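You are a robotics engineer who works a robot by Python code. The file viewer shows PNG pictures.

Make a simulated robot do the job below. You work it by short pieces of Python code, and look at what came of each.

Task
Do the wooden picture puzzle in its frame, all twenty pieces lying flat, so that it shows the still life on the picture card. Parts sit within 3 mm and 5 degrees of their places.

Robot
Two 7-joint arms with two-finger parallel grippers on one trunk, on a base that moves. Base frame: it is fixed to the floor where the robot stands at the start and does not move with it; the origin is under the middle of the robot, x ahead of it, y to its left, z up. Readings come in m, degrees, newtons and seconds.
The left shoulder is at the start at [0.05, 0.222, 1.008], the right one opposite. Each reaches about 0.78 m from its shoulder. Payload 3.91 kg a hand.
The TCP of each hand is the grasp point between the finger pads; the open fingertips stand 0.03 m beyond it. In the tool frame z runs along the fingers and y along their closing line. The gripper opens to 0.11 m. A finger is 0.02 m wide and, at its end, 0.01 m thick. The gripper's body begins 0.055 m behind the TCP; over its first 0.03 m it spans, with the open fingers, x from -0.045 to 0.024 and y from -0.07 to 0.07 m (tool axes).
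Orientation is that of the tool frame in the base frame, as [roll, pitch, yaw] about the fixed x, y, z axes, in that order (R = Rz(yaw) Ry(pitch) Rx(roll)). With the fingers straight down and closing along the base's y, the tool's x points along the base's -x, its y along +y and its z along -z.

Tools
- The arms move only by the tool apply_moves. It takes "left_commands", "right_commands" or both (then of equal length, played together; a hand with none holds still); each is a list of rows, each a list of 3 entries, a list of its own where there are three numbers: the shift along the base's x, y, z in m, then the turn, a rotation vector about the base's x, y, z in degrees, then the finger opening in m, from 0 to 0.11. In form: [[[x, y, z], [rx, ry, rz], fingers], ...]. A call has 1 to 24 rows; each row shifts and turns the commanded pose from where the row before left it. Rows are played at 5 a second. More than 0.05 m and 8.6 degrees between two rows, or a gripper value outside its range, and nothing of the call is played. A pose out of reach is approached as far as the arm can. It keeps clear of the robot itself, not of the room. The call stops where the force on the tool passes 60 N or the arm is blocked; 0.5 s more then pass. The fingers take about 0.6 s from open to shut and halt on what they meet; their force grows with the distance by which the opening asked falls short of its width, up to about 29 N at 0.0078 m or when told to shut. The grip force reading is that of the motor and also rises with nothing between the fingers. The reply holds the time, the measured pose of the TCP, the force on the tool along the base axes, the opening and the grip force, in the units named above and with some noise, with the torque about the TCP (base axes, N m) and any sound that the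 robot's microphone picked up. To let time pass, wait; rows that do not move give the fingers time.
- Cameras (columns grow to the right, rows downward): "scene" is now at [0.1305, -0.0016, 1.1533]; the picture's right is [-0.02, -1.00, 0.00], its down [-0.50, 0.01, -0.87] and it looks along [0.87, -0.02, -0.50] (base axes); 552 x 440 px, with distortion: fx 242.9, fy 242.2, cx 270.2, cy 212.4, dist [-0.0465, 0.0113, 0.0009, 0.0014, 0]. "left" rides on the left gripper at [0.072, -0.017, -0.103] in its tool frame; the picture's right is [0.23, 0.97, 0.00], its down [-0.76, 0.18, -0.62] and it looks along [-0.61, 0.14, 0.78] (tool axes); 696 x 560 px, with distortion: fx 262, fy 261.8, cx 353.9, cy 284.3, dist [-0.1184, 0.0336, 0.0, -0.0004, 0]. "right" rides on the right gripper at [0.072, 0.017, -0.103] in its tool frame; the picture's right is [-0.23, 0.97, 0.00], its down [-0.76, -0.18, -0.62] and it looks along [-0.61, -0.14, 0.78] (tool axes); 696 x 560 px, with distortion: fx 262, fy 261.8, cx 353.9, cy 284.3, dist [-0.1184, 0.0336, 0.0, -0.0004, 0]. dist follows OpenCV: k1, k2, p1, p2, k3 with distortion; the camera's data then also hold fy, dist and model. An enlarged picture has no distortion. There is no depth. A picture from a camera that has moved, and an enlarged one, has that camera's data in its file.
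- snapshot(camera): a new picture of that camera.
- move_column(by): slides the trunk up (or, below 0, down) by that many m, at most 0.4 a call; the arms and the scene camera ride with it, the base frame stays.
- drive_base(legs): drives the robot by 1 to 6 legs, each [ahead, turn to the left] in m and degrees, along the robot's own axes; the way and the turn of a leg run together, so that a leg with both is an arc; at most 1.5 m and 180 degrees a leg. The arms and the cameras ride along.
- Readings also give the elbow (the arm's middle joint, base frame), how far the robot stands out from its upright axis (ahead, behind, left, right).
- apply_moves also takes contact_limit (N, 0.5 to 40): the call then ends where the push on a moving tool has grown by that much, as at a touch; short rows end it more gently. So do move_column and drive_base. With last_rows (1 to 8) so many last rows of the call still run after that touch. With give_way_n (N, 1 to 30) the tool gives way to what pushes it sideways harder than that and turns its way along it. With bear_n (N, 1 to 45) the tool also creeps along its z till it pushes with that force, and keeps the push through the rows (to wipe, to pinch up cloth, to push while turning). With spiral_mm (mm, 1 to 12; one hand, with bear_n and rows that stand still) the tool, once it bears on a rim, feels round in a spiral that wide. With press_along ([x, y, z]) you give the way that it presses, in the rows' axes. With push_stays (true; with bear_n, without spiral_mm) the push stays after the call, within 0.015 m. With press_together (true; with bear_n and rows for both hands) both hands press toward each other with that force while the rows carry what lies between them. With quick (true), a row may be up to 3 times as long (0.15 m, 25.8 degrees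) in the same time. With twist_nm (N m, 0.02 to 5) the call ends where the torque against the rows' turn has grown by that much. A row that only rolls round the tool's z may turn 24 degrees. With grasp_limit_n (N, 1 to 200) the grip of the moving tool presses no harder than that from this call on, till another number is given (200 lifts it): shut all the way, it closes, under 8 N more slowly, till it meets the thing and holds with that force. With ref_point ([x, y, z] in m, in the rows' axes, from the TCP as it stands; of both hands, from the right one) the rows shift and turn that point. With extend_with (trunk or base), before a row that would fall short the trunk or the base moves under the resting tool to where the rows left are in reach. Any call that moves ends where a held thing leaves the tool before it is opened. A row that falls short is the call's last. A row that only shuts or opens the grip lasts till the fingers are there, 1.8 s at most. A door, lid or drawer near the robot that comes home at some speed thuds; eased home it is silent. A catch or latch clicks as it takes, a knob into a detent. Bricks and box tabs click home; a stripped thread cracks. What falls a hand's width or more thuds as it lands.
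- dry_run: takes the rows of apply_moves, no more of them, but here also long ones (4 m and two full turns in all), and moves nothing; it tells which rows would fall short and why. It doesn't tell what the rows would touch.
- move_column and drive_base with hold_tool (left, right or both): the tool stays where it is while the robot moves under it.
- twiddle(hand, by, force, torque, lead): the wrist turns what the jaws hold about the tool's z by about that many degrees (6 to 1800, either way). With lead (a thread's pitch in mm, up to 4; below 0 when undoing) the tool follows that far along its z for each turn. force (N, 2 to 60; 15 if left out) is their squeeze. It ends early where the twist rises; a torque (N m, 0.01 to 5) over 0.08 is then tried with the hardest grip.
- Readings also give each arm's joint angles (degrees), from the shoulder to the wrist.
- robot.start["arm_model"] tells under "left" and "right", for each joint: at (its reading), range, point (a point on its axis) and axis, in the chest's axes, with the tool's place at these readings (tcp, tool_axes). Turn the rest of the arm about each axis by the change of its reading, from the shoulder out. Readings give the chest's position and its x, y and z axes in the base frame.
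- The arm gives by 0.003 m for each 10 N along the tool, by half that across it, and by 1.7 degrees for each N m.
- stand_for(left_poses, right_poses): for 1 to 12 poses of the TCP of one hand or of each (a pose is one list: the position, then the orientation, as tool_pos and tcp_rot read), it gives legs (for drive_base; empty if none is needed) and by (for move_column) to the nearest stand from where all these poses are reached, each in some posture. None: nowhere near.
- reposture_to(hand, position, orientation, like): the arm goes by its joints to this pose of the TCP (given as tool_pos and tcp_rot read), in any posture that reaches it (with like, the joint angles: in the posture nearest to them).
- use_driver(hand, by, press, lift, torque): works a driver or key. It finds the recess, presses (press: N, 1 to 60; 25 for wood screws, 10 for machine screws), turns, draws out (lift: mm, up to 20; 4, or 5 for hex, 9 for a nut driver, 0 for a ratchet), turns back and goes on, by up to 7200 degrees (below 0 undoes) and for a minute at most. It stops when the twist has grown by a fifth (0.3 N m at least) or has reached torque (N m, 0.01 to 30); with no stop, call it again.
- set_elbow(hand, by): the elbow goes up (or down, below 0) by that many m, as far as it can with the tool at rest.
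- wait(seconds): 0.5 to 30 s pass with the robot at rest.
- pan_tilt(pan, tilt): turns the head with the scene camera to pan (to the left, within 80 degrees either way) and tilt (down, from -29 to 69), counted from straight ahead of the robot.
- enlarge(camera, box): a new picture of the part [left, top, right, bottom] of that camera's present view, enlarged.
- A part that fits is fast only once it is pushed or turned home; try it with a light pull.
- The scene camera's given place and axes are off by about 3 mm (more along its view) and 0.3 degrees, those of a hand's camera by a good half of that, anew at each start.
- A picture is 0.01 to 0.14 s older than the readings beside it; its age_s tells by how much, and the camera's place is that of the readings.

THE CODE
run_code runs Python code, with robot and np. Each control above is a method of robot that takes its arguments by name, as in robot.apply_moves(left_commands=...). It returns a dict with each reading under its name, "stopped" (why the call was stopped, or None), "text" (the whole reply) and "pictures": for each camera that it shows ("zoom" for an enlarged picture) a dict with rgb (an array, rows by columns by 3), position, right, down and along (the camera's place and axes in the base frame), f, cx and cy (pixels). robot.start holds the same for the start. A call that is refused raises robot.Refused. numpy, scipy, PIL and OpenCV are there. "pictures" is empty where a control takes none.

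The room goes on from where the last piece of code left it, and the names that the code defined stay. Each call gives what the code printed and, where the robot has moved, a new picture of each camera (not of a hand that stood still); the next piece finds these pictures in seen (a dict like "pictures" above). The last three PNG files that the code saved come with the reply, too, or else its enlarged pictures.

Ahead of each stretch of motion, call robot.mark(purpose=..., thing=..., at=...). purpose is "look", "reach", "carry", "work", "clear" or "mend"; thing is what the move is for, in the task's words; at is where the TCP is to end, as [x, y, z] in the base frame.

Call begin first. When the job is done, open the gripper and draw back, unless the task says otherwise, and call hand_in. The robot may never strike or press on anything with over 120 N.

Request:
begin()

```text
The code runs in /workdir/runs/start0.
clock: 0.0
left_tool_pos: [0.5619, 0.0912, 1.0173]
left_tcp_rot: [-179.9, 0.0, 180.0]
left_ft_force: [-1.2, -0.7, -0.6]
left_ft_torque: [-0.04, 0.02, -0.01]
left_gripper_width: 0.1101
left_gripper_force: 0.1
left_joint angles: [107.9, 5.9, -80.0, 39.9, -87.2, 111.1, -144.0]
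left_elbow: [0.3304, 0.2325, 1.1019]
right_tool_pos: [0.3102, -0.1427, 1.0794]
right_tcp_rot: [-180.0, 0.0, -180.0]
right_ft_force: [0.1, 0.1, 0.4]
right_ft_torque: [0.01, 0.0, -0.01]
right_gripper_width: 0.11
right_gripper_force: 0.1
right_joint angles: [120.2, 38.5, -71.5, 107.7, -52.7, 115.2, -98.2]
right_elbow: [0.2574, -0.3932, 1.1375]
trunk travel left (down, up): [-0.25, 0.232]
robot x, y, heading: [-0.0021, 0.0039, -0.0]
stands out: [0.609, 0.293, 0.301, 0.459]
chest position: [-0.0004, -0.0009, 1.0077]
chest axes: [[1.0, 0.0, 0.0], [0.0, 1.0, 0.0], [0.0, 0.0, 1.0]]
head pan, tilt: [-1.0, 29.9]
at 0 s; pictures: scene, right, left
```

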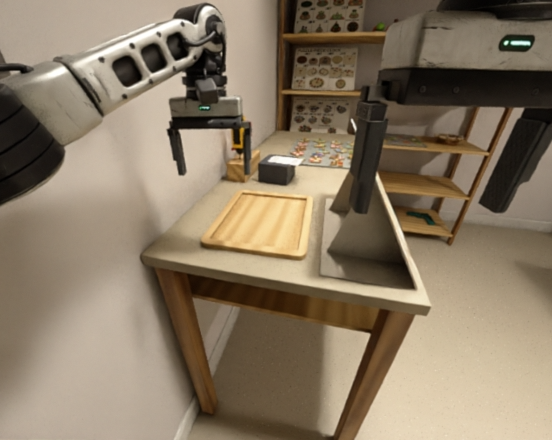

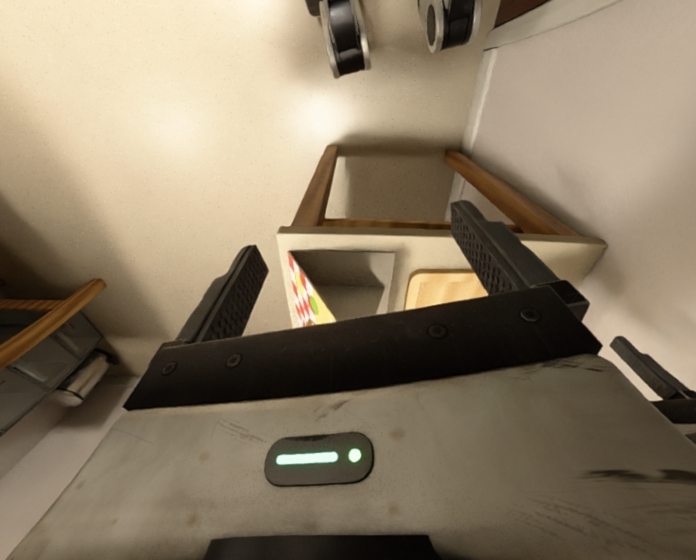

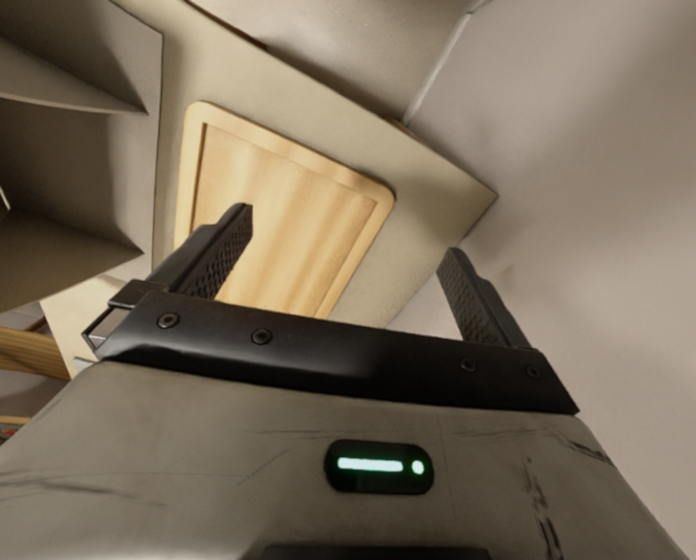

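```python
import numpy as np, cv2
from PIL import Image
print(robot.start.keys())
print(robot.start['text'] if 'text' in robot.start else '')
for k,v in robot.start['pictures'].items():
    print(k,{a:(b if a!='rgb' else b.shape) for a,b in v.items()})
print(robot.start['arm_model'])
r=robot.enlarge(camera='scene',box=[200,110,420,290])
r=robot.enlarge(camera='scene',box=[270,115,370,195])
r=robot.enlarge(camera='scene',box=[210,110,310,190])
```

```text
dict_keys(['stopped', 'text', 'clock', 'left_tool_pos', 'left_tcp_rot', 'left_ft_force', 'left_ft_torque', 'left_gripper_width', 'left_gripper_force', 'left_joint angles', 'left_elbow', 'right_tool_pos', 'right_tcp_rot', 'right_ft_force', 'right_ft_torque', 'right_gripper_width', 'right_gripper_force', 'right_joint angles', 'right_elbow', 'trunk travel left (down, up)', 'robot x, y, heading', 'stands out', 'chest position', 'chest axes', 'head pan, tilt', 'pictures', 'arm_model'])
clock: 0.0
left_tool_pos: [0.5619, 0.0912, 1.0173]
left_tcp_rot: [-179.9, 0.0, 180.0]
left_ft_force: [-1.2, -0.7, -0.6]
left_ft_torque: [-0.04, 0.02, -0.01]
left_gripper_width: 0.1101
left_gripper_force: 0.1
left_joint angles: [107.9, 5.9, -80.0, 39.9, -87.2, 111.1, -144.0]
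left_elbow: [0.3304, 0.2325, 1.1019]
right_tool_pos: [0.3102, -0.1427, 1.0794]
right_tcp_rot: [-180.0, 0.0, -180.0]
right_ft_force: [0.1, 0.1, 0.4]
right_ft_torque: [0.01, 0.0, -0.01]
right_gripper_width: 0.11
right_gripper_force: 0.1
right_joint angles: [120.2, 38.5, -71.5, 107.7, -52.7, 115.2, -98.2]
right_elbow: [0.2574, -0.3932, 1.1375]
trunk travel left (down, up): [-0.25, 0.232]
robot x, y, heading: [-0.0021, 0.0039, -0.0]
stands out: [0.609, 0.293, 0.301, 0.459]
chest position: [-0.0004, -0.0009, 1.0077]
chest axes: [[1.0, 0.0, 0.0], [0.0, 1.0, 0.0], [0.0, 0.0, 1.0]]
head pan, tilt: [-1.0, 29.9]
scene {'position': array([ 0.1305, -0.0016,  1.1533]), 'right': array([-0.0174, -0.9998,  0.    ]), 'down': array([-0.498 ,  0.0087, -0.8671]), 'along': array([ 0.867 , -0.0151, -0.498 ]), 'f': 242.9, 'cx': 270.2, 'cy': 212.4, 'fy': 242.2, 'dist': array([-0.0465,  0.0113,  0.0009,  0.0014,  0.    ]), 'model': 'radial', 'age_s': 0.027, 'rgb': (440, 552, 3)}
right {'position': array([ 0.2398, -0.1256,  1.182 ]), 'right': array([0.2269, 0.9739, 0.0016]), 'down': array([ 0.7618, -0.1786,  0.6228]), 'along': array([ 0.6069, -0.1401, -0.7824]), 'f': 262.0, 'cx': 353.9, 'cy': 284.3, 'fy': 261.8, 'dist': array([-0.1184,  0.0336,  0.    , -0.0004,  0.    ]), 'model': 'radial', 'age_s': 0.028, 'rgb': (560, 696, 3)}
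left {'position': array([0.4892, 0.0739, 1.1221]), 'right': array([-2.277e-01,  9.737e-01, -5.000e-04]), 'down': array([0.7615, 0.1784, 0.6231]), 'along': array([ 0.6068,  0.1415, -0.7821]), 'f': 262.0, 'cx': 353.9, 'cy': 284.3, 'fy': 261.8, 'dist': array([-0.1184,  0.0336,  0.    , -0.0004,  0.    ]), 'model': 'radial', 'age_s': 0.043, 'rgb': (560, 696, 3)}
{'left': {'at': [107.89, 5.93, -79.98, 39.86, -87.24, 111.14, -143.96], 'range': [[-66.0, 170.0], [-23.0, 147.0], [-147.0, 147.0], [2.0, 144.0], [-164.0, 164.0], [-115.0, 115.0], [-172.0, 172.0]], 'point': [[0.05, 0.1578, 0.0], [0.05, 0.2222, 0.0], [0.1345, 0.2315, 0.0273], [0.3326, 0.2334, 0.0949], [0.4135, 0.1992, 0.129], [0.5613, 0.0918, 0.1997], [0.5613, 0.0917, 0.1447]], 'axis': [[0.0, -1.0, 0.0], [-0.3072, 0.0, 0.9516], [-0.9466, -0.1032, -0.3056], [0.3196, -0.173, -0.9316], [-0.7543, 0.5485, -0.3607], [0.5882, 0.8087, -0.0002], [0.0001, 0.0001, 1.0]], 'slides': [False, False, False, False, False, False, False], 'tcp': [0.5613, 0.0917, 0.0097], 'tool_axes': [[-1.0, -0.0002, 0.0001], [-0.0002, 1.0, -0.0001], [-0.0001, -0.0001, -1.0]]}, 'right': {'at': [120.18, 38.51, -71.48, 107.66, -52.72, 115.16, -98.19], 'range': [[-66.0, 170.0], [-23.0, 147.0], [-147.0, 147.0], [2.0, 144.0], [-164.0, 164.0], [-115.0, 115.0], [-172.0, 172.0]], 'point': [[0.05, -0.1578, 0.0], [0.05, -0.2222, 0.0], [0.1104, -0.2778, 0.0351], [0.2583, -0.3927, 0.1285], [0.2852, -0.3175, 0.1786], [0.3105, -0.142, 0.2619], [0.3105, -0.142, 0.2069]], 'axis': [[0.0, -1.0, 0.0], [0.5027, 0.0, -0.8644], [0.6765, -0.6226, 0.3934], [-0.6476, -0.2486, 0.7203], [0.1289, 0.8959, 0.4251], [-0.9898, 0.1424, 0.0001], [-0.0001, 0.0, -1.0]], 'slides': [False, False, False, False, False, False, False], 'tcp': [0.3105, -0.142, 0.0719], 'tool_axes': [[-1.0, -0.0001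, 0.0001], [-0.0001, 1.0, 0.0], [-0.0001, 0.0, -1.0]]}}
at 0 s; pictures: 002_zoom.png, 003_zoom.png, 004_zoom.png
```

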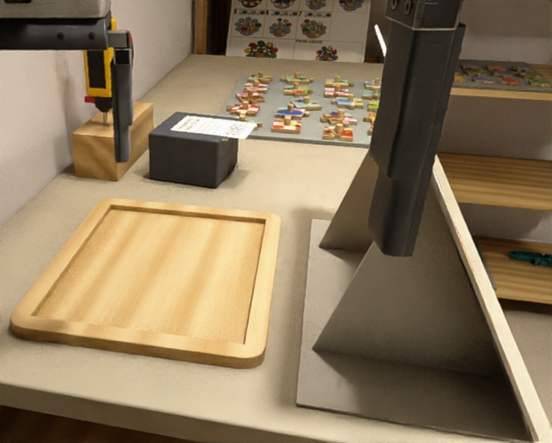

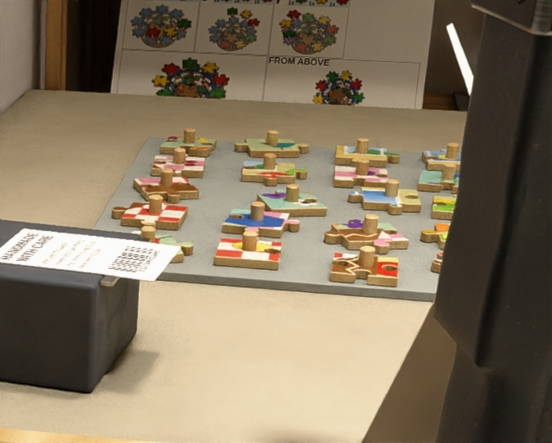

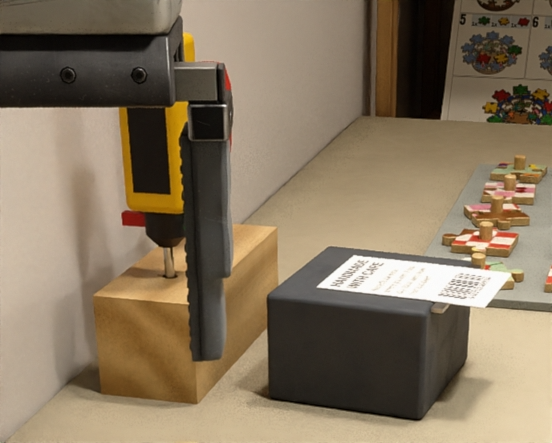

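```python
def ray(p,uv):
    uv=np.array(uv,float).reshape(-1,2)
    K=np.array([[p['f'],0,p['cx']],[0,p.get('fy',p['f']),p['cy']],[0,0,1]])
    d=p.get('dist',None)
    if d is None: d=np.zeros(5)
    n=cv2.undistortPointsIter(uv.reshape(-1,1,2),K,np.array(d,float),None,None,(3,50,1e-9)).reshape(-1,2)
    R=np.array([p['right'],p['down'],p['along']])
    v=np.c_[n,np.ones(len(n))]@R
    return v/np.linalg.norm(v,axis=1,keepdims=True)
def onz(p,uv,z):
    v=ray(p,uv); o=np.array(p['position'])
    return o+v*((z-o[2])/v[:,2])[:,None]
def proj(p,X):
    X=np.array(X,float).reshape(-1,3)
    R=np.array([p['right'],p['down'],p['along']])
    c=(X-np.array(p['position']))@R.T
    x=c[:,0]/c[:,2];y=c[:,1]/c[:,2]
    d=p.get('dist',None)
    if d is None: d=np.zeros(5)
    r2=x*x+y*y
    k=1+d[0]*r2+d[1]*r2**2+d[4]*r2**3
    xd=x*k+2*d[2]*x*y+d[3]*(r2+2*x*x); yd=y*k+d[2]*(r2+2*y*y)+2*d[3]*x*y
    return np.c_[p['f']*xd+p['cx'],p.get('fy',p['f'])*yd+p['cy']]
def tri(obs):
    A=np.zeros((3,3));b=np.zeros(3)
    for p,uv in obs:
        v=ray(p,uv)[0];M=np.eye(3)-np.outer(v,v);A+=M;b+=M@p['position']
    X=np.linalg.solve(A,b)
    return X,[np.round(proj(p,X)[0]-uv,1) for p,uv in obs]
np.set_printoptions(precision=4,suppress=True,linewidth=160)
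S0=robot.start['pictures']
print(tri([(S0['scene'],(430,306)),(S0['right'],(277,234))]))
print(tri([(S0['scene'],(140,254)),(S0['right'],(606,244)),(S0['left'],(497,195))]))
print(tri([(S0['scene'],(321,275)),(S0['right'],(395,252)),(S0['left'],(163,35))]))
robot.mark(purpose='look',thing='floor beside the table',at=[0.31,-0.14,1.08])
r=robot.pan_tilt(pan=-45,tilt=35)
print(r['text'])
```

```text
(array([ 0.4073, -0.2918,  0.7983]), [array([1.4, 0.7]), array([1.3, 0.7])])
(array([0.5545, 0.2802, 0.7992]), [array([2.2, 1.9]), array([2.9, 1.4]), array([1.3, 0.4])])
(array([ 0.4843, -0.11  ,  0.8032]), [array([0.5, 0.6]), array([0.2, 1.4]), array([ 1.2, -1.1])])
clock: 1.5
left_tool_pos: [0.5619, 0.0912, 1.0173]
left_tcp_rot: [-179.9, 0.0, 180.0]
left_ft_force: [0.4, 0.4, 0.7]
left_ft_torque: [-0.05, -0.02, -0.02]
left_gripper_width: 0.1101
left_gripper_force: 0.0
left_joint angles: [107.9, 5.9, -80.0, 39.9, -87.2, 111.1, -144.0]
left_elbow: [0.3304, 0.2325, 1.1019]
right_tool_pos: [0.3102, -0.1427, 1.0794]
right_tcp_rot: [-180.0, 0.0, -180.0]
right_ft_force: [0.1, -0.4, -0.3]
right_ft_torque: [0.01, 0.0, -0.02]
right_gripper_width: 0.11
right_gripper_force: 0.0
right_joint angles: [120.2, 38.5, -71.5, 107.7, -52.7, 115.2, -98.2]
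right_elbow: [0.2574, -0.3932, 1.1375]
trunk travel left (down, up): [-0.25, 0.232]
robot x, y, heading: [-0.0021, 0.0039, -0.0]
stands out: [0.609, 0.293, 0.301, 0.459]
chest position: [-0.0004, -0.0009, 1.0077]
chest axes: [[1.0, 0.0, 0.0], [0.0, 1.0, 0.0], [0.0, 0.0, 1.0]]
head pan, tilt: [-45.1, 34.9]
at 2 s; pictures: scene
```

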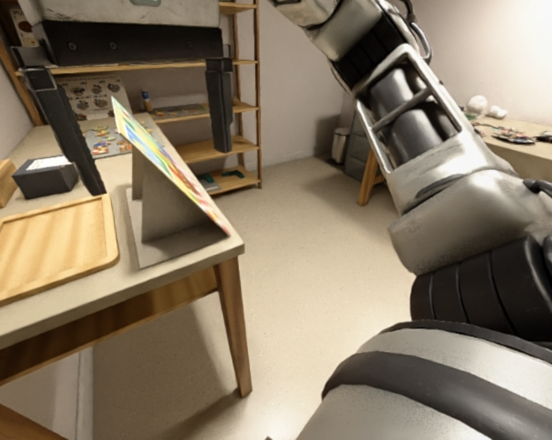

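```python
S1=seen['scene']
sc=S0['scene']
for n,uv in dict(tabFL=(275,131),matNL=(287,165),matFL=(295,139),frameNL=(201,243),frameNR=(305,256),frameFR=(314,195),frameFL=(238,189),boxNL=(259,182),boxNR=(287,187),blockNL=(228,180),blockNR=(245,182),standNL=(321,275),standNR=(415,290),standFL=(326,198)).items():
    print(n,onz(sc,uv,0.80))
for n,uv in dict(tabNR=(244,245),tabFR=(146,112),matNR=(130,152),cardNR=(228,236)).items():
    print(n,onz(S1,uv,0.80))
for n,uv in dict(legNR=(244,395),shelfR=(260,189),othertableleg=(362,205),bin=(338,168),wall1=(270,165),wall2=(320,156),cab=(345,175)).items():
    print(n,onz(S1,uv,0.0))
for n,uv in dict(shelfR=(450,244),).items():
    print(n,onz(sc,uv,0.0))
Image.fromarray(S1['rgb']).resize((1104,880),Image.LANCZOS).save('a.png')
r=robot.enlarge(camera='scene',box=[60,70,260,270])
Image.fromarray(r['pictures']['zoom']['rgb']).save('b.png')
print({a:(b if a!='rgb' else b.shape) for a,b in r['pictures']['zoom'].items()})
```

```text
tabFL [[ 1.916  -0.0667  0.8   ]]
matNL [[ 1.1686 -0.0943  0.8   ]]
matFL [[ 1.667  -0.1832  0.8   ]]
frameNL [[0.6005 0.1567 0.8   ]]
frameNR [[ 0.5488 -0.0863  0.8   ]]
frameFR [[ 0.8602 -0.1607  0.8   ]]
frameFL [[0.9134 0.0981 0.8   ]]
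boxNL [[0.9755 0.0256 0.8   ]]
boxNR [[ 0.9275 -0.0756  0.8   ]]
blockNL [[0.9978 0.1447 0.8   ]]
blockNR [[0.9766 0.0781 0.8   ]]
standNL [[ 0.4893 -0.1104  0.8   ]]
standNR [[ 0.4449 -0.2814  0.8   ]]
standFL [[ 0.8372 -0.1961  0.8   ]]
tabNR [[ 0.4065 -0.2899  0.8   ]]
tabFR [[ 1.8262 -0.6512  0.8   ]]
matNR [[ 1.1475 -0.3167  0.8   ]]
cardNR [[ 0.4535 -0.2838  0.8   ]]
legNR [[ 0.4316 -0.2427  0.    ]]
shelfR [[ 1.6085 -1.4335  0.    ]]
othertableleg [[ 0.7785 -1.8664  0.    ]]
bin [[ 1.341  -2.3832  0.    ]]
wall1 [[ 1.938  -1.8985  0.    ]]
wall2 [[ 1.693  -2.5339  0.    ]]
cab [[ 1.1917 -2.2816  0.    ]]
shelfR [[ 1.6123 -1.4484  0.    ]]
{'position': array([ 0.1022, -0.0624,  1.1455]), 'right': array([-0.7079, -0.7064,  0.    ]), 'down': array([-0.4042,  0.405 , -0.8201]), 'along': array([ 0.5793, -0.5805, -0.5722]), 'f': 514.5, 'cx': 519.8, 'cy': 316.5, 'age_s': 0.043, 'rgb': (443, 552, 3)}
at 2 s; pictures: a.png, b.png
```

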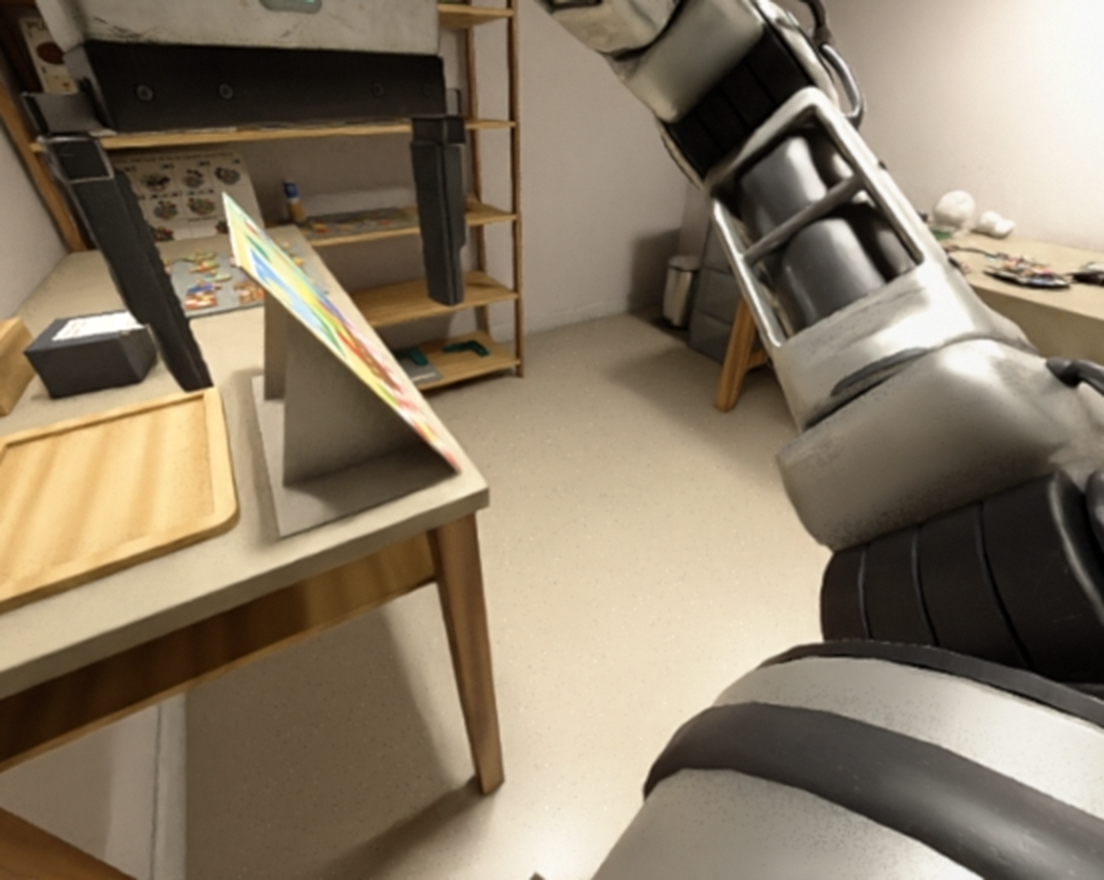

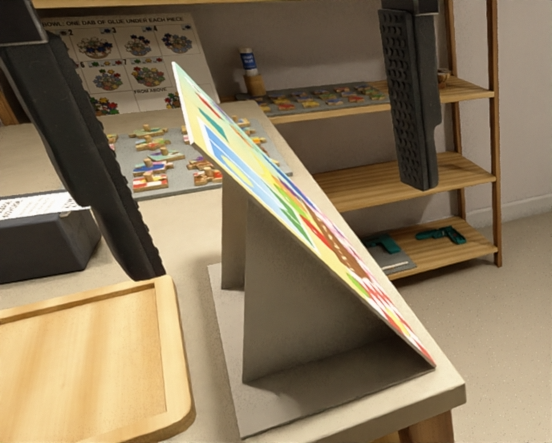

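```python
import time
T0=np.array([0.407,-0.291,0]); th=np.arctan2(-0.247,0.969)
U=np.array([np.cos(th),np.sin(th),0]);V=np.array([-np.sin(th),np.cos(th),0]);Z=np.array([0,0,1.])
RT=np.array([U,V,Z])
def toT(X): return (np.array(X)-T0)@RT.T
def frT(X): return np.array(X)@RT+T0
def onplane(p,uv,P0,n):
    v=ray(p,uv);o=np.array(p['position']);return o+v*(((P0-o)@n)/(v@n))[:,None]
print(np.degrees(th))
print('card near top',toT(onplane(S1,(117,130),frT([0.045,0,0]),U)))
print('card far top',toT(tri([(S1,(112,97)),(sc,(352,120))])[0]),toT(onplane(S1,(112,97),frT([0.40,0,0]),U)))
print('wheels',onz(S0['right'],[(345,75),(450,48),(330,0)],0.05))
print('legs',toT(onz(S0['right'],[(332,148),(452,152)],0.0)))
print('wall',toT(onz(S0['right'],[(485,50),(465,150),(650,0)],0.0)))
for n,uv in dict(tabFL=(275,131),matNL=(287,165),matFL=(295,139),frameNL=(201,243),frameNR=(305,256),frameFR=(314,195),frameFL=(238,189),boxNL=(259,182),boxNR=(287,187),blockNL=(228,180),blockNR=(245,182),standNL=(321,275),standNR=(415,290),standFL=(326,198)).items():
    print(n,toT(onz(sc,uv,0.80)))
print(toT([[0.7785,-1.8664,0],[1.61,-1.44,0],[0,0,0]]))
r=robot.enlarge(camera='right',box=[250,0,550,200])
r=robot.enlarge(camera='right',box=[0,200,300,450])
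```

```text
-14.300277449185588
card near top [[0.045  0.1576 1.0516]]
card far top [0.3882 0.1547 1.0474] [[0.4    0.1546 1.047 ]]
wheels [[ 0.1921 -0.1445  0.05  ]
 [ 0.1924  0.223   0.05  ]
 [-0.0084 -0.1422  0.05  ]]
legs [[0.0126 0.0342 0.    ]
 [0.0103 0.5427 0.    ]]
wall [[-0.3418  0.587   0.    ]
 [-0.0011  0.5975  0.    ]
 [-0.4487  1.0682  0.    ]]
tabFL [[1.4068 0.5901 0.8   ]]
matNL [[0.6894 0.3787 0.8   ]]
matFL [[1.1943 0.4157 0.8   ]]
frameNL [[0.0769 0.4816 0.8   ]]
frameNR [[0.0869 0.2333 0.8   ]]
frameFR [[0.407  0.2382 0.8   ]]
frameFL [[0.3946 0.5021 0.8   ]]
boxNL [[0.4726 0.4472 0.8   ]]
boxNR [[0.4511 0.3373 0.8   ]]
blockNL [[0.4649 0.5681 0.8   ]]
blockNR [[0.4607 0.4984 0.8   ]]
standNL [[0.0351 0.1953 0.8   ]]
standNR [[0.0343 0.0186 0.8   ]]
standFL [[0.3934 0.1982 0.8   ]]
[[ 0.7491 -1.4348  0.    ]
 [ 1.4495 -0.8163  0.    ]
 [-0.4663  0.1815  0.    ]]
at 2 s; pictures: 008_zoom.png, 009_zoom.png
```

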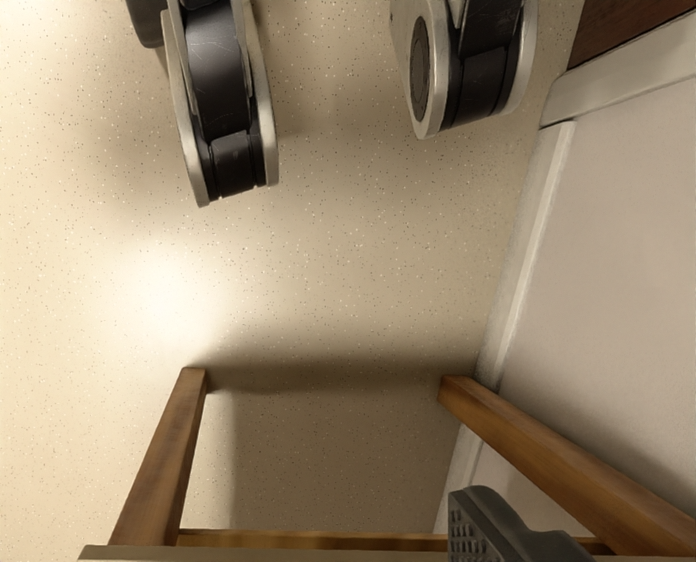

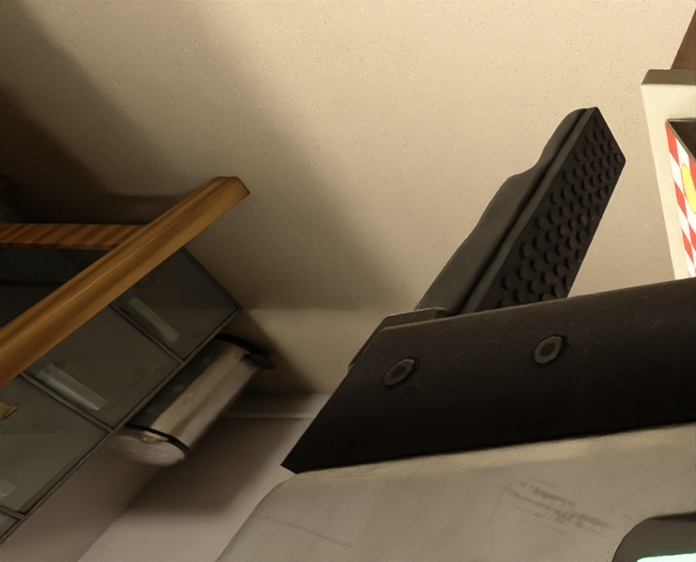

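```python
from scipy.spatial.transform import Rotation as Rot
def pose(uvz,yaw=180): 
    return list(np.round(frT(uvz),4))+[180,0,yaw]
fr=[pose([u,v,0.83]) for u in (0.13,0.36) for v in (0.28,0.45)]
mt=[pose([u,v,0.83]) for u in (0.75,1.15) for v in (0.08,0.36)]
def sf(**k):
    try:
        r=robot.stand_for(**k); 
        print(r['text'] if r else r)
        if r and r.get('legs') is not None:
            x=np.zeros(2);h=0
            for d,a in r['legs']:
                a=np.radians(a)
                if abs(a)<1e-6: x+=d*np.array([np.cos(h),np.sin(h)])
                else: x+=d/a*np.array([np.sin(h+a)-np.sin(h),-np.cos(h+a)+np.cos(h)])
                h+=a
            print('  ->',toT([x[0],x[1],0]),np.degrees(h-th))
    except Exception as e: print('ERR',e)
sf(left_poses=fr);sf(right_poses=fr);sf(left_poses=mt);sf(right_poses=mt)
sf(right_poses=[pose([0.3,0.35,0.83]),pose([0.9,0.2,0.83])])
sf(left_poses=[pose([0.3,0.35,0.83]),pose([0.9,0.2,0.83])])
r=robot.enlarge(camera='left',box=[160,80,420,330])
```

```text
legs: [[0.0, -26.6], [0.1677, 0.0], [0.0, -33.4]]
by: 0.0
  -> [-0.3024  0.1457  0.    ] -45.69972255081441
legs: [[0.15, 0.0], [0.0, 60.0]]
by: 0.0
  -> [-0.3209  0.2185  0.    ] 74.30027744918559
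legs: [[0.0, -32.0], [1.4151, 0.0], [0.0, 17.0]]
by: 0.1
  -> [ 0.8818 -0.2488  0.    ] -0.6997225508144113
legs: [[0.0, -29.7], [1.2093, 0.0], [0.0, 119.7]]
by: -0.1
  -> [ 0.6996 -0.1397  0.    ] 104.3002774491856
legs: [[0.0, -37.9], [0.8551, 0.0], [0.0, 127.9]]
by: -0.1
  -> [ 0.3173 -0.1609  0.    ] 104.3002774491856
legs: [[0.0, -36.0], [1.0201, 0.0], [0.0, 36.0]]
by: -0.1
  -> [ 0.4815 -0.1957  0.    ] 14.300277449185588
at 2 s; pictures: scene, 016_zoom.png
```

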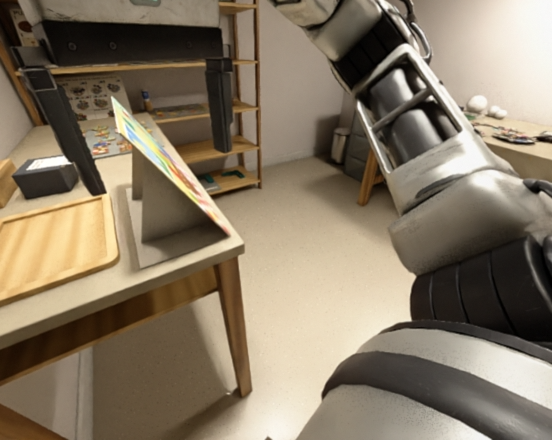

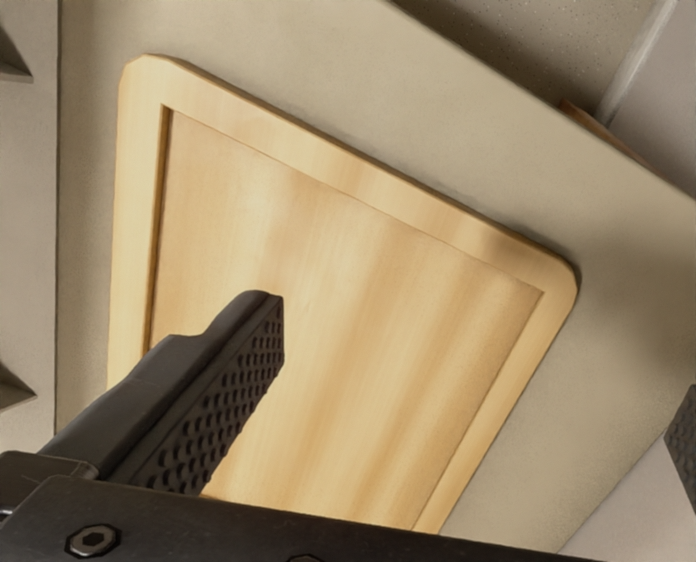

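```python
import os
print(os.listdir('.'))
ZL0=r['pictures']['zoom']
AM=robot.start['arm_model']
def fk(hand,q):
    m=AM[hand];R=np.eye(3);t=np.zeros(3);pts=[];axs=[]
    for i in range(7):
        p=R@np.array(m['point'][i])+t;a=R@np.array(m['axis'][i]);a/=np.linalg.norm(a)
        pts.append(p);axs.append(a)
        Ri=Rot.from_rotvec(a*np.radians(q[i]-m['at'][i])).as_matrix()
        R=Ri@R;t=Ri@(t-p)+p
    return R@np.array(m['tcp'])+t,R@np.array(m['tool_axes']).T,np.array(pts),np.array(axs)
for h in ('left','right'):
    print(h,fk(h,[0]*7))
from scipy.optimize import least_squares
def iks(hand,p,R,q0,sw=None):
    rg=np.array(AM[hand]['range'])
    def f(q):
        P,Rr,pts,_=fk(hand,q)
        e=[*(P-p)*100,*Rot.from_matrix(Rr@R.T).as_rotvec()*20]
        if sw is not None: e.append((pts[3][2]-sw)*5)
        return np.r_[e,(q-q0)*1e-4]
    s=least_squares(f,np.clip(q0,rg[:,0]+.1,rg[:,1]-.1),bounds=(rg[:,0],rg[:,1]))
    P,Rr,pts,_=fk(hand,s.x)
    return s.x,np.linalg.norm(P-p),pts
```

```text
['now.json', '.link', '.new', 'a.png', '.mark', '.shown', 'printed.txt', 'pics', 'b.png']
left (array([ 0.05  ,  0.2222, -0.7756]), array([[-1.    , -0.0001,  0.0001],
       [-0.0001,  1.    , -0.0001],
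       [-0.0001, -0.0001, -1.    ]]), array([[ 0.05  ,  0.1578,  0.    ],
       [ 0.05  ,  0.2222,  0.    ],
       [ 0.05  ,  0.2223, -0.0893],
       [ 0.07  ,  0.2222, -0.2977],
       [ 0.0501,  0.2222, -0.3897],
       [ 0.0501,  0.2221, -0.5856],
       [ 0.05  ,  0.2222, -0.6406]]), array([[ 0.    , -1.    ,  0.    ],
       [ 1.    ,  0.    ,  0.    ],
       [-0.    ,  0.0001,  1.    ],
       [-0.0001, -1.    ,  0.0001],
       [ 0.    ,  0.0001,  1.    ],
       [ 0.0001, -1.    ,  0.    ],
       [-0.0001,  0.0001,  1.    ]]))
right (array([ 0.0499, -0.2221, -0.7757]), array([[-1.    , -0.0001, -0.0001],
       [-0.0001,  1.    ,  0.0002],
       [ 0.0001,  0.0002, -1.    ]]), array([[ 0.05  , -0.1578,  0.    ],
       [ 0.05  , -0.2222,  0.    ],
       [ 0.05  , -0.2222, -0.0893],
       [ 0.0699, -0.2222, -0.2976],
       [ 0.05  , -0.2222, -0.3898],
       [ 0.0499, -0.2221, -0.5857],
       [ 0.0499, -0.2221, -0.6407]]), array([[ 0.    , -1.    ,  0.    ],
       [-1.    ,  0.    , -0.    ],
       [-0.    ,  0.0001, -1.    ],
       [ 0.    , -1.    , -0.0001],
       [-0.    ,  0.0001, -1.    ],
       [ 0.0001, -1.    , -0.0002],
       [-0.0001,  0.0002, -1.    ]]))
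at 2 s; pictures: none, as the robot has not moved
```

```python
def Rz(a): return Rot.from_euler('z',a,degrees=True).as_matrix()
Rdown=np.diag([-1.,1,-1])
cardpts=np.array([[u,0.02+0.137*t,0.80+0.252*t] for u in np.linspace(0.035,0.405,38) for t in np.linspace(0,1,26)])
def segd(P,a,b):
    t=np.clip((P-a)@(b-a)/((b-a)@(b-a)),0,1);return np.linalg.norm(P-a-t[:,None]*(b-a),axis=1).min()
def ev(hand,stand,zc,tgt,yaw=0):
    c=np.array([stand[0],stand[1],zc]);Rb=Rz(stand[2])
    p=Rb.T@(np.array(tgt)-c);R=Rz(yaw)@Rdown
    S=np.array([0.05,0.2222*(1 if hand=='left' else -1),0]);W=p+[0,0,0.19]
    d=np.linalg.norm(W-S)
    if d>0.584: return 'far %.3f'%d
    mid=(S+W)/2;rad=np.sqrt(0.294**2-d*d/4)
    out='d%.2f '%d
    for k in (-0.4,0,0.5,0.8):
        q,e,pts=iks(hand,p,R,np.array([70,50,-70,50,-70,50,0.]),sw=mid[2]+k*rad)
        Pw=pts@Rb.T+c
        cl=min(segd(cardpts,Pw[1],Pw[3]),segd(cardpts,Pw[3],Pw[5]))
        out+='| %s ez%.2f cl%.3f '%(np.round(q).astype(int),Pw[3][2],cl)
    return out
for stand in [(0.5,-0.2,150),(0.45,-0.22,170)]:
    print(stand)
    for tgt in [(0.13,0.28),(0.13,0.45),(0.36,0.28),(0.36,0.45),(0.75,0.1),(0.75,0.36),(0.95,0.1),(0.95,0.36),(1.15,0.1)]:
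        print(tgt,ev('right',stand,1.22,[*tgt,0.83],yaw=-60))
```

```text
(0.5, -0.2, 150)
(0.13, 0.28) d0.55 | [  58   23  -63   50 -121   81  -98] ez1.08 cl0.064 | [ 69  25 -91  50 -99  70 -94] ez1.12 cl0.099 | [  83   21 -127   50  -68   56  -96] ez1.17 cl0.110 | [  89   15 -147   50  -46   49 -102] ez1.20 cl0.106 
(0.13, 0.45) far 0.647
(0.36, 0.28) d0.39 | [   7   51  -21  105 -130   90  -96] ez1.03 cl0.118 | [  36   68  -63  105 -115   71  -84] ez1.12 cl0.126 | [  99   60 -145  105  -99   44  -74] ez1.23 cl0.127 | [ 101   59 -147  105  -98   43  -74] ez1.23 cl0.127 
(0.36, 0.45) d0.52 | [  31   52  -29   63 -122   83 -125] ez1.07 cl0.187 | [  49   61  -65   63 -102   70 -120] ez1.12 cl0.206 | [  83   59 -124   63  -73   53 -121] ez1.19 cl0.216 | [  94   53 -147   63  -56   45 -126] ez1.22 cl0.216 
(0.75, 0.1) d0.28 | [  53  126 -147  131 -164   19  -75] ez1.31 cl0.272 | [  53  126 -147  131 -164   19  -75] ez1.31 cl0.272 | [  53  126 -147  131 -164   19  -75] ez1.31 cl0.272 | [  53  126 -147  131 -164   19  -75] ez1.31 cl0.272 
(0.75, 0.36) d0.44 | [ 129  147 -122   92 -123   84 -164] ez1.06 cl0.272 | [ 115  139 -127   92 -110   71 -158] ez1.12 cl0.272 | [  86  123 -130   92  -88   46 -153] ez1.22 cl0.272 | [  44  111 -115   92  -57   25 -165] ez1.28 cl0.272 
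(0.95, 0.1) d0.44 | [  -8   76 -147   91  -74  -67 -129] ez1.14 cl0.265 | [  -8   76 -147   91  -74  -66 -129] ez1.14 cl0.265 | [ -66   81  -78   91  -85  -54 -132] ez1.19 cl0.272 | [ -66   81  -78   91  -85  -54 -132] ez1.19 cl0.272 
(0.95, 0.36) d0.55 | [  94  133 -133   70  -91   48 -172] ez1.19 cl0.272 | [  94  133 -133   70  -90   48 -172] ez1.19 cl0.272 | [  94  133 -133   70  -90   48 -172] ez1.19 cl0.272 | [  93  133 -133   70  -90   48 -172] ez1.19 cl0.272 
(1.15, 0.1) far 0.621
(0.45, -0.22, 170)
(0.13, 0.28) d0.46 | [  15   53  -18   85 -126   87 -113] ez1.05 cl0.052 | [  36   67  -57   85 -108   71 -105] ez1.12 cl0.108 | [  92   64 -135   85  -84   48 -102] ez1.21 cl0.125 | [ 100   60 -147   85  -78   42 -103] ez1.23 cl0.124 
(0.13, 0.45) d0.58 | [  46   51  -34   30 -119   77 -151] ez1.10 cl0.084 | [  55   56  -67   30  -94   70 -149] ez1.12 cl0.103 | [  70   56 -112   30  -60   61 -151] ez1.15 cl0.123 | [  79   51 -147   30  -30   56 -157] ez1.17 cl0.134 
(0.36, 0.28) d0.35 | [ 138  147 -142  115 -133   91 -134] ez1.03 cl0.094 | [ 119  128 -145  115 -121   72 -119] ez1.12 cl0.110 | [  65  105 -116  115 -110   42 -103] ez1.24 cl0.124 | [ -46  121  -37  115 -151    5  -35] ez1.31 cl0.123 
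(0.36, 0.45) d0.49 | [ 114  104 -147   74  -86   56 -148] ez1.18 cl0.170 | [ 113  103 -147   74  -85   56 -148] ez1.18 cl0.171 | [  98   99 -139   74  -78   50 -149] ez1.20 cl0.176 | [ -27  100  -38   74  -46   35 -161] ez1.25 cl0.187 
(0.75, 0.1) d0.38 | [ -10   66 -147  107  -60  -78 -149] ez1.09 cl0.124 | [ -21   71 -131  107  -64  -71 -153] ez1.12 cl0.144 | [ -66   74  -78  107  -71  -59 -159] ez1.18 cl0.179 | [ -66   74  -78  107  -71  -59 -159] ez1.18 cl0.179 
(0.75, 0.36) d0.51 | [  -4   81 -147   67  -93  -60  -99] ez1.16 cl0.156 | [  -4   81 -147   67  -93  -60  -99] ez1.16 cl0.156 | [ -60   85  -80   67 -105  -52  -97] ez1.19 cl0.174 | [ -66   84  -73   67 -106  -51  -97] ez1.20 cl0.175 
(0.95, 0.1) d0.56 | [ -53   37 -129   45  -60  -80 -121] ez1.08 cl0.196 | [ -64   41  -98   45  -83  -70 -124] ez1.12 cl0.205 | [ -66   41  -94   45  -85  -69 -124] ez1.12 cl0.206 | [ -66   41  -94   45  -85  -69 -124] ez1.12 cl0.206 
(0.95, 0.36) far 0.652
(1.15, 0.1) far 0.744
at 2 s; pictures: none, as the robot has not moved
```

```python
print(os.listdir('pics'))
robot.mark(purpose='reach',thing='puzzle pieces',at=[0.31,-0.143,1.29])
r=robot.move_column(by=0.21)
print(r['text'])
ZB=robot.enlarge(camera='right',box=[250,0,550,200])['pictures']['zoom']
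```

```text
['001_scene.png', '001_right.png', '007_zoom.json', '004_zoom.png', '008_zoom.png', '000_scene.png', '003_zoom.json', '017_scene.json', '000_left.json', '006_scene.png', '001_right.json', '000_left.png', '006_left.json', '002_zoom.json', '017_left.json', '000_scene.json', '007_zoom.png', '008_zoom.json', '009_zoom.png', '006_left.png', '000_right.png', '017_scene.png', '016_zoom.json', '017_left.png', '001_left.png', '016_zoom.png', '006_scene.json', '001_left.json', '006_right.json', '017_right.json', '004_zoom.json', '006_right.png', '003_zoom.png', '009_zoom.json', '002_zoom.png', '001_scene.json', '000_right.json', '017_right.png']
clock: 4.7
left_tool_pos: [0.5616, 0.091, 1.2272]
left_tcp_rot: [-179.9, 0.0, 180.0]
left_ft_force: [-0.2, 0.5, 0.7]
left_ft_torque: [-0.02, -0.02, -0.01]
left_gripper_width: 0.1101
left_gripper_force: 0.1
left_joint angles: [108.0, 6.0, -80.4, 39.9, -86.9, 111.0, -143.9]
left_elbow: [0.3304, 0.2328, 1.3133]
right_tool_pos: [0.3101, -0.1424, 1.289]
right_tcp_rot: [-180.0, 0.0, -180.0]
right_ft_force: [0.0, 0.2, 0.6]
right_ft_torque: [-0.03, -0.03, -0.04]
right_gripper_width: 0.11
right_gripper_force: 0.0
right_joint angles: [120.3, 38.5, -71.6, 107.6, -52.6, 115.1, -98.2]
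right_elbow: [0.2595, -0.3937, 1.3441]
trunk travel left (down, up): [-0.46, 0.022]
robot x, y, heading: [-0.0021, 0.0039, -0.0]
stands out: [0.609, 0.293, 0.301, 0.459]
chest position: [0.0005, 0.0002, 1.2156]
chest axes: [[1.0, 0.0, -0.0001], [0.0, 1.0, 0.0], [0.0001, 0.0, 1.0]]
head pan, tilt: [-45.1, 34.9]
at 5 s; pictures: scene, right, left, 019_zoom.png
```

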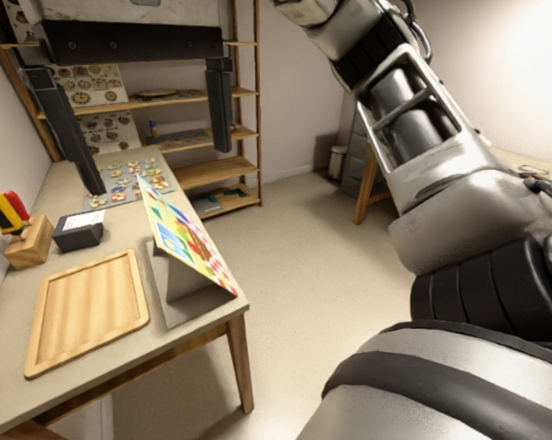

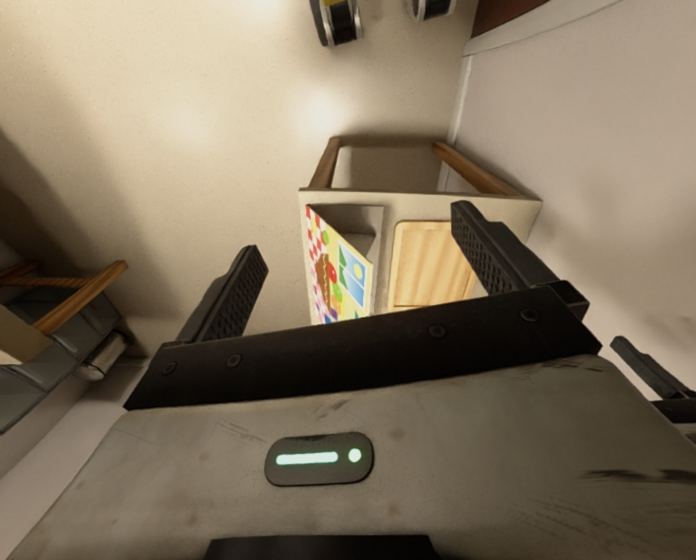

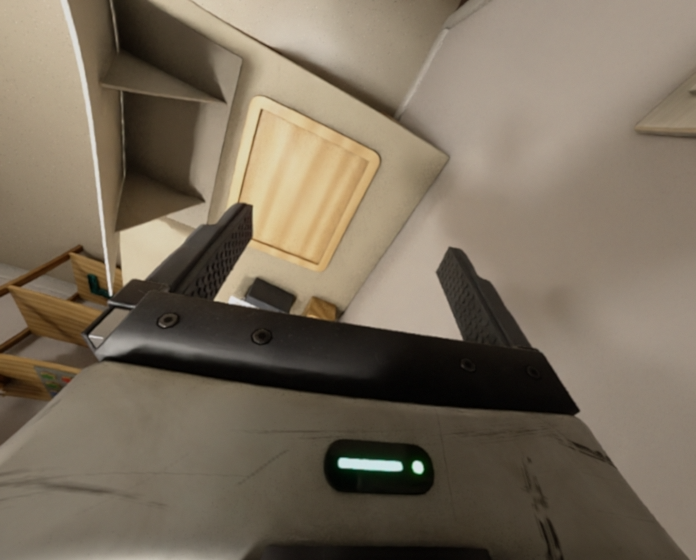

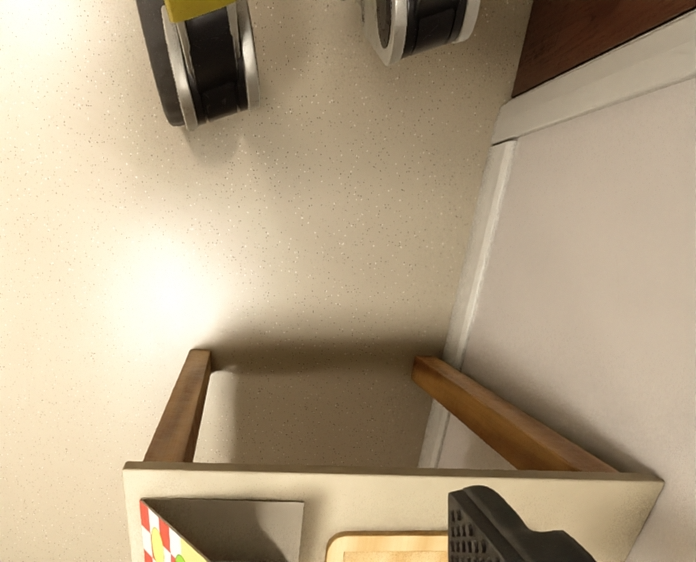

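```python
S2={k:v for k,v in seen.items()}
print(toT(onplane(S2['left'],[(637,130),(690,80)],frT([0,0.595,0]),V)),toT(S2['left']['position']))
ZF_s=robot.enlarge(camera='scene',box=[10,240,180,385])['pictures']['zoom']
ZF_l=robot.enlarge(camera='left',box=[200,85,420,280])['pictures']['zoom']
ZW=robot.enlarge(camera='left',box=[500,0,696,200])['pictures']['zoom']
ZF_r=robot.enlarge(camera='right',box=[370,205,510,315])['pictures']['zoom']
Image.fromarray(ZF_s['rgb']).save('a.png');Image.fromarray(ZF_l['rgb']).save('b.png');Image.fromarray(ZW['rgb']).save('c.png')
```

```text
[[-0.1012  0.595   1.0975]
 [-0.1332  0.595   1.0949]] [-0.0101  0.3738  1.3328]
at 5 s; pictures: a.png, b.png, c.png
```

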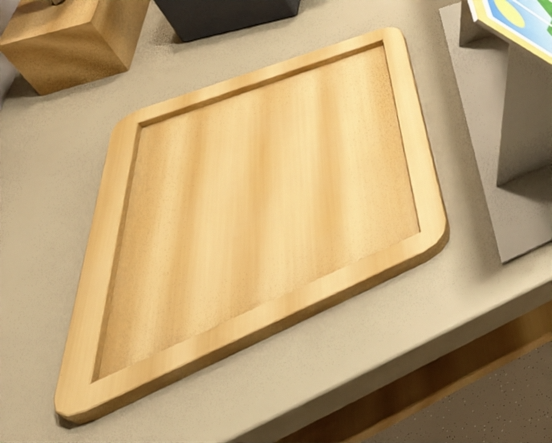

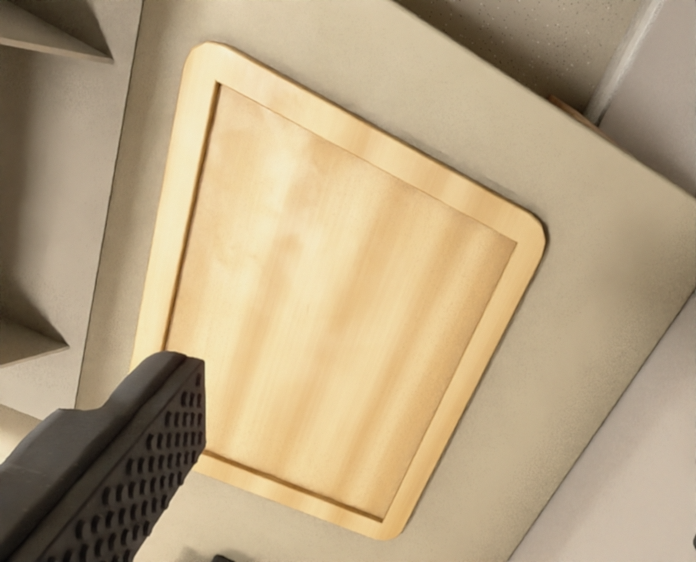

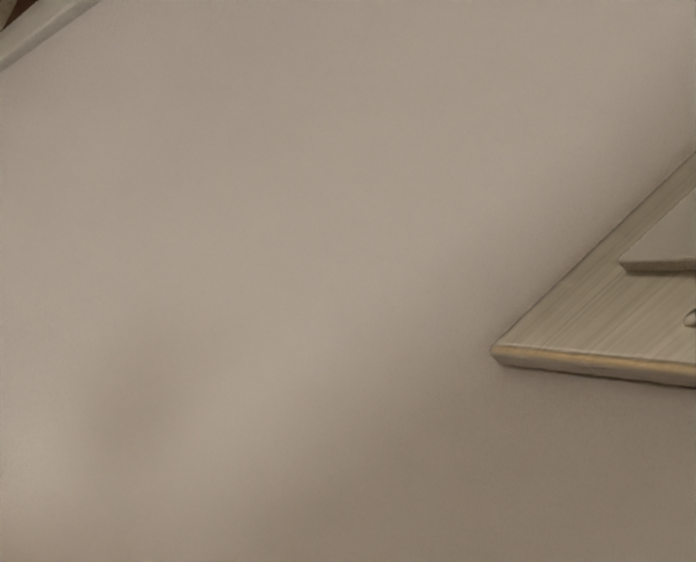

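```python
for a,b in [((420,232),(216,80)),((91,383),(518,243)),((138,123),(382,523))]:
    X,e=tri([(ZF_s,a),(ZF_l,b)]);print(toT(X),e)
for z in (0.81,0.815,0.82):
    P=toT(onz(ZF_s,[(420,232),(91,383),(138,123),(384,39)],z));print(z,P[:,:2].ravel(),np.linalg.norm(P-np.roll(P,1,0),axis=1))
    P=toT(onz(ZF_l,[(216,80),(518,243),(382,523)],z));print(z,P[:,:2].ravel(),np.linalg.norm(P-np.roll(P,1,0),axis=1))
def simlegs(st,legs,n=1):
    x=np.array(st[:2],float);h=np.radians(st[2]);out=[]
    for d,a in legs:
        a=np.radians(a)/n;d=d/n
        for i in range(n):
            if abs(a)<1e-6: x=x+d*np.array([np.cos(h),np.sin(h)])
            else: x=x+d/a*np.array([np.sin(h+a)-np.sin(h),-np.cos(h+a)+np.cos(h)])
            h+=a;out.append([*x,np.degrees(h)])
    return np.array(out)
def standT(r):
    x,y,h=r['robot x, y, heading'];p=toT([x,y,0]);return np.array([p[0],p[1],h-np.degrees(th)])
st=standT(r);print(st)
print(simlegs(st,[[0.12,-88],[0.36,0],[0.62,88]],4))
```

```text
[0.0822 0.2469 0.8234] [array([ 1.6, -2.2]), array([ 3. , -0.5])]
[0.0779 0.4538 0.8223] [array([ 2.8, -2.3]), array([ 2.3, -0.2])]
[0.3348 0.4597 0.8241] [array([ 1.9, -1.6]), array([ 1.9, -0.5])]
0.81 [0.0917 0.2508 0.087  0.4623 0.3515 0.4692 0.3564 0.2561] [0.2648 0.2115 0.2647 0.2132]
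0.81 [0.0858 0.242  0.0809 0.4544 0.3457 0.4608] [0.3398 0.2124 0.2649]
0.815 [0.0877 0.2498 0.0829 0.4594 0.3451 0.4663 0.3499 0.2551] [0.2623 0.2096 0.2623 0.2113]
0.815 [0.0848 0.2433 0.08   0.4536 0.3423 0.4599] [0.3365 0.2104 0.2624]
0.82 [0.0836 0.2489 0.0789 0.4565 0.3386 0.4633 0.3434 0.254 ] [0.2599 0.2076 0.2598 0.2093]
0.82 [0.0839 0.2445 0.0792 0.4529 0.3389 0.4591] [0.3333 0.2084 0.2598]
[-0.4693  0.1847 14.3003]
[[ -0.4395   0.1864  -7.6997]
 [ -0.4113   0.1769 -29.6997]
 [ -0.3887   0.1574 -51.6997]
 [ -0.375    0.1309 -73.6997]
 [ -0.3497   0.0446 -73.6997]
 [ -0.3245  -0.0418 -73.6997]
 [ -0.2992  -0.1282 -73.6997]
 [ -0.2739  -0.2146 -73.6997]
 [ -0.2033  -0.3515 -51.6997]
 [ -0.0865  -0.4519 -29.6997]
 [  0.0594  -0.5013  -7.6997]
 [  0.2132  -0.4925  14.3003]]
at 5 s; pictures: none, as the robot has not moved
```

```python
legs=[[0.12,-85],[0.36,0],[0.494,70.7],[0.50,0],[0.283,90]]
print(simlegs(st,legs))
robot.mark(purpose='reach',thing='puzzle pieces',at=list(frT([0.94,0.02,1.29])))
r=robot.drive_base(legs=legs)
print(r['text']);print(standT(r))
if not r['stopped']:
    robot.mark(purpose='look',thing='puzzle pieces',at=list(r['right_tool_pos']))
    r=robot.pan_tilt(pan=-12,tilt=55)
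```

```text
[[ -0.3729   0.1331 -70.6997]
 [ -0.254   -0.2067 -70.6997]
 [  0.1239  -0.4747   0.0003]
 [  0.6239  -0.4747   0.0003]
 [  0.804   -0.2946  90.0003]]
clock: 20.3
left_tool_pos: [1.1689, -0.1677, 1.2277]
left_tcp_rot: [180.0, -0.1, -102.1]
left_ft_force: [0.7, 0.6, -0.6]
left_ft_torque: [-0.01, 0.01, 0.0]
left_gripper_width: 0.1101
left_gripper_force: 0.1
left_joint angles: [108.2, 5.9, -80.3, 39.7, -86.9, 111.1, -144.0]
left_elbow: [0.9834, -0.3608, 1.311]
right_tool_pos: [1.3453, -0.4619, 1.2897]
right_tcp_rot: [-179.9, 0.0, -102.2]
right_ft_force: [-0.2, -0.4, -0.5]
right_ft_torque: [0.02, 0.06, -0.01]
right_gripper_width: 0.11
right_gripper_force: 0.1
right_joint angles: [120.3, 38.4, -71.4, 107.5, -52.6, 115.3, -98.2]
right_elbow: [1.5783, -0.567, 1.3454]
trunk travel left (down, up): [-0.459, 0.023]
robot x, y, heading: [1.1408, -0.7345, 77.7]
stands out: [0.609, 0.293, 0.3, 0.458]
chest position: [1.1414, -0.7354, 1.2171]
chest axes: [[0.2111, 0.9775, -0.0001], [-0.9775, 0.2111, -0.0001], [0.0, 0.0001, 1.0]]
head pan, tilt: [-45.1, 34.9]
cut short: leg 3, 5
[ 0.8206 -0.2485 92.0003]
at 22 s; pictures: scene, right, left
```

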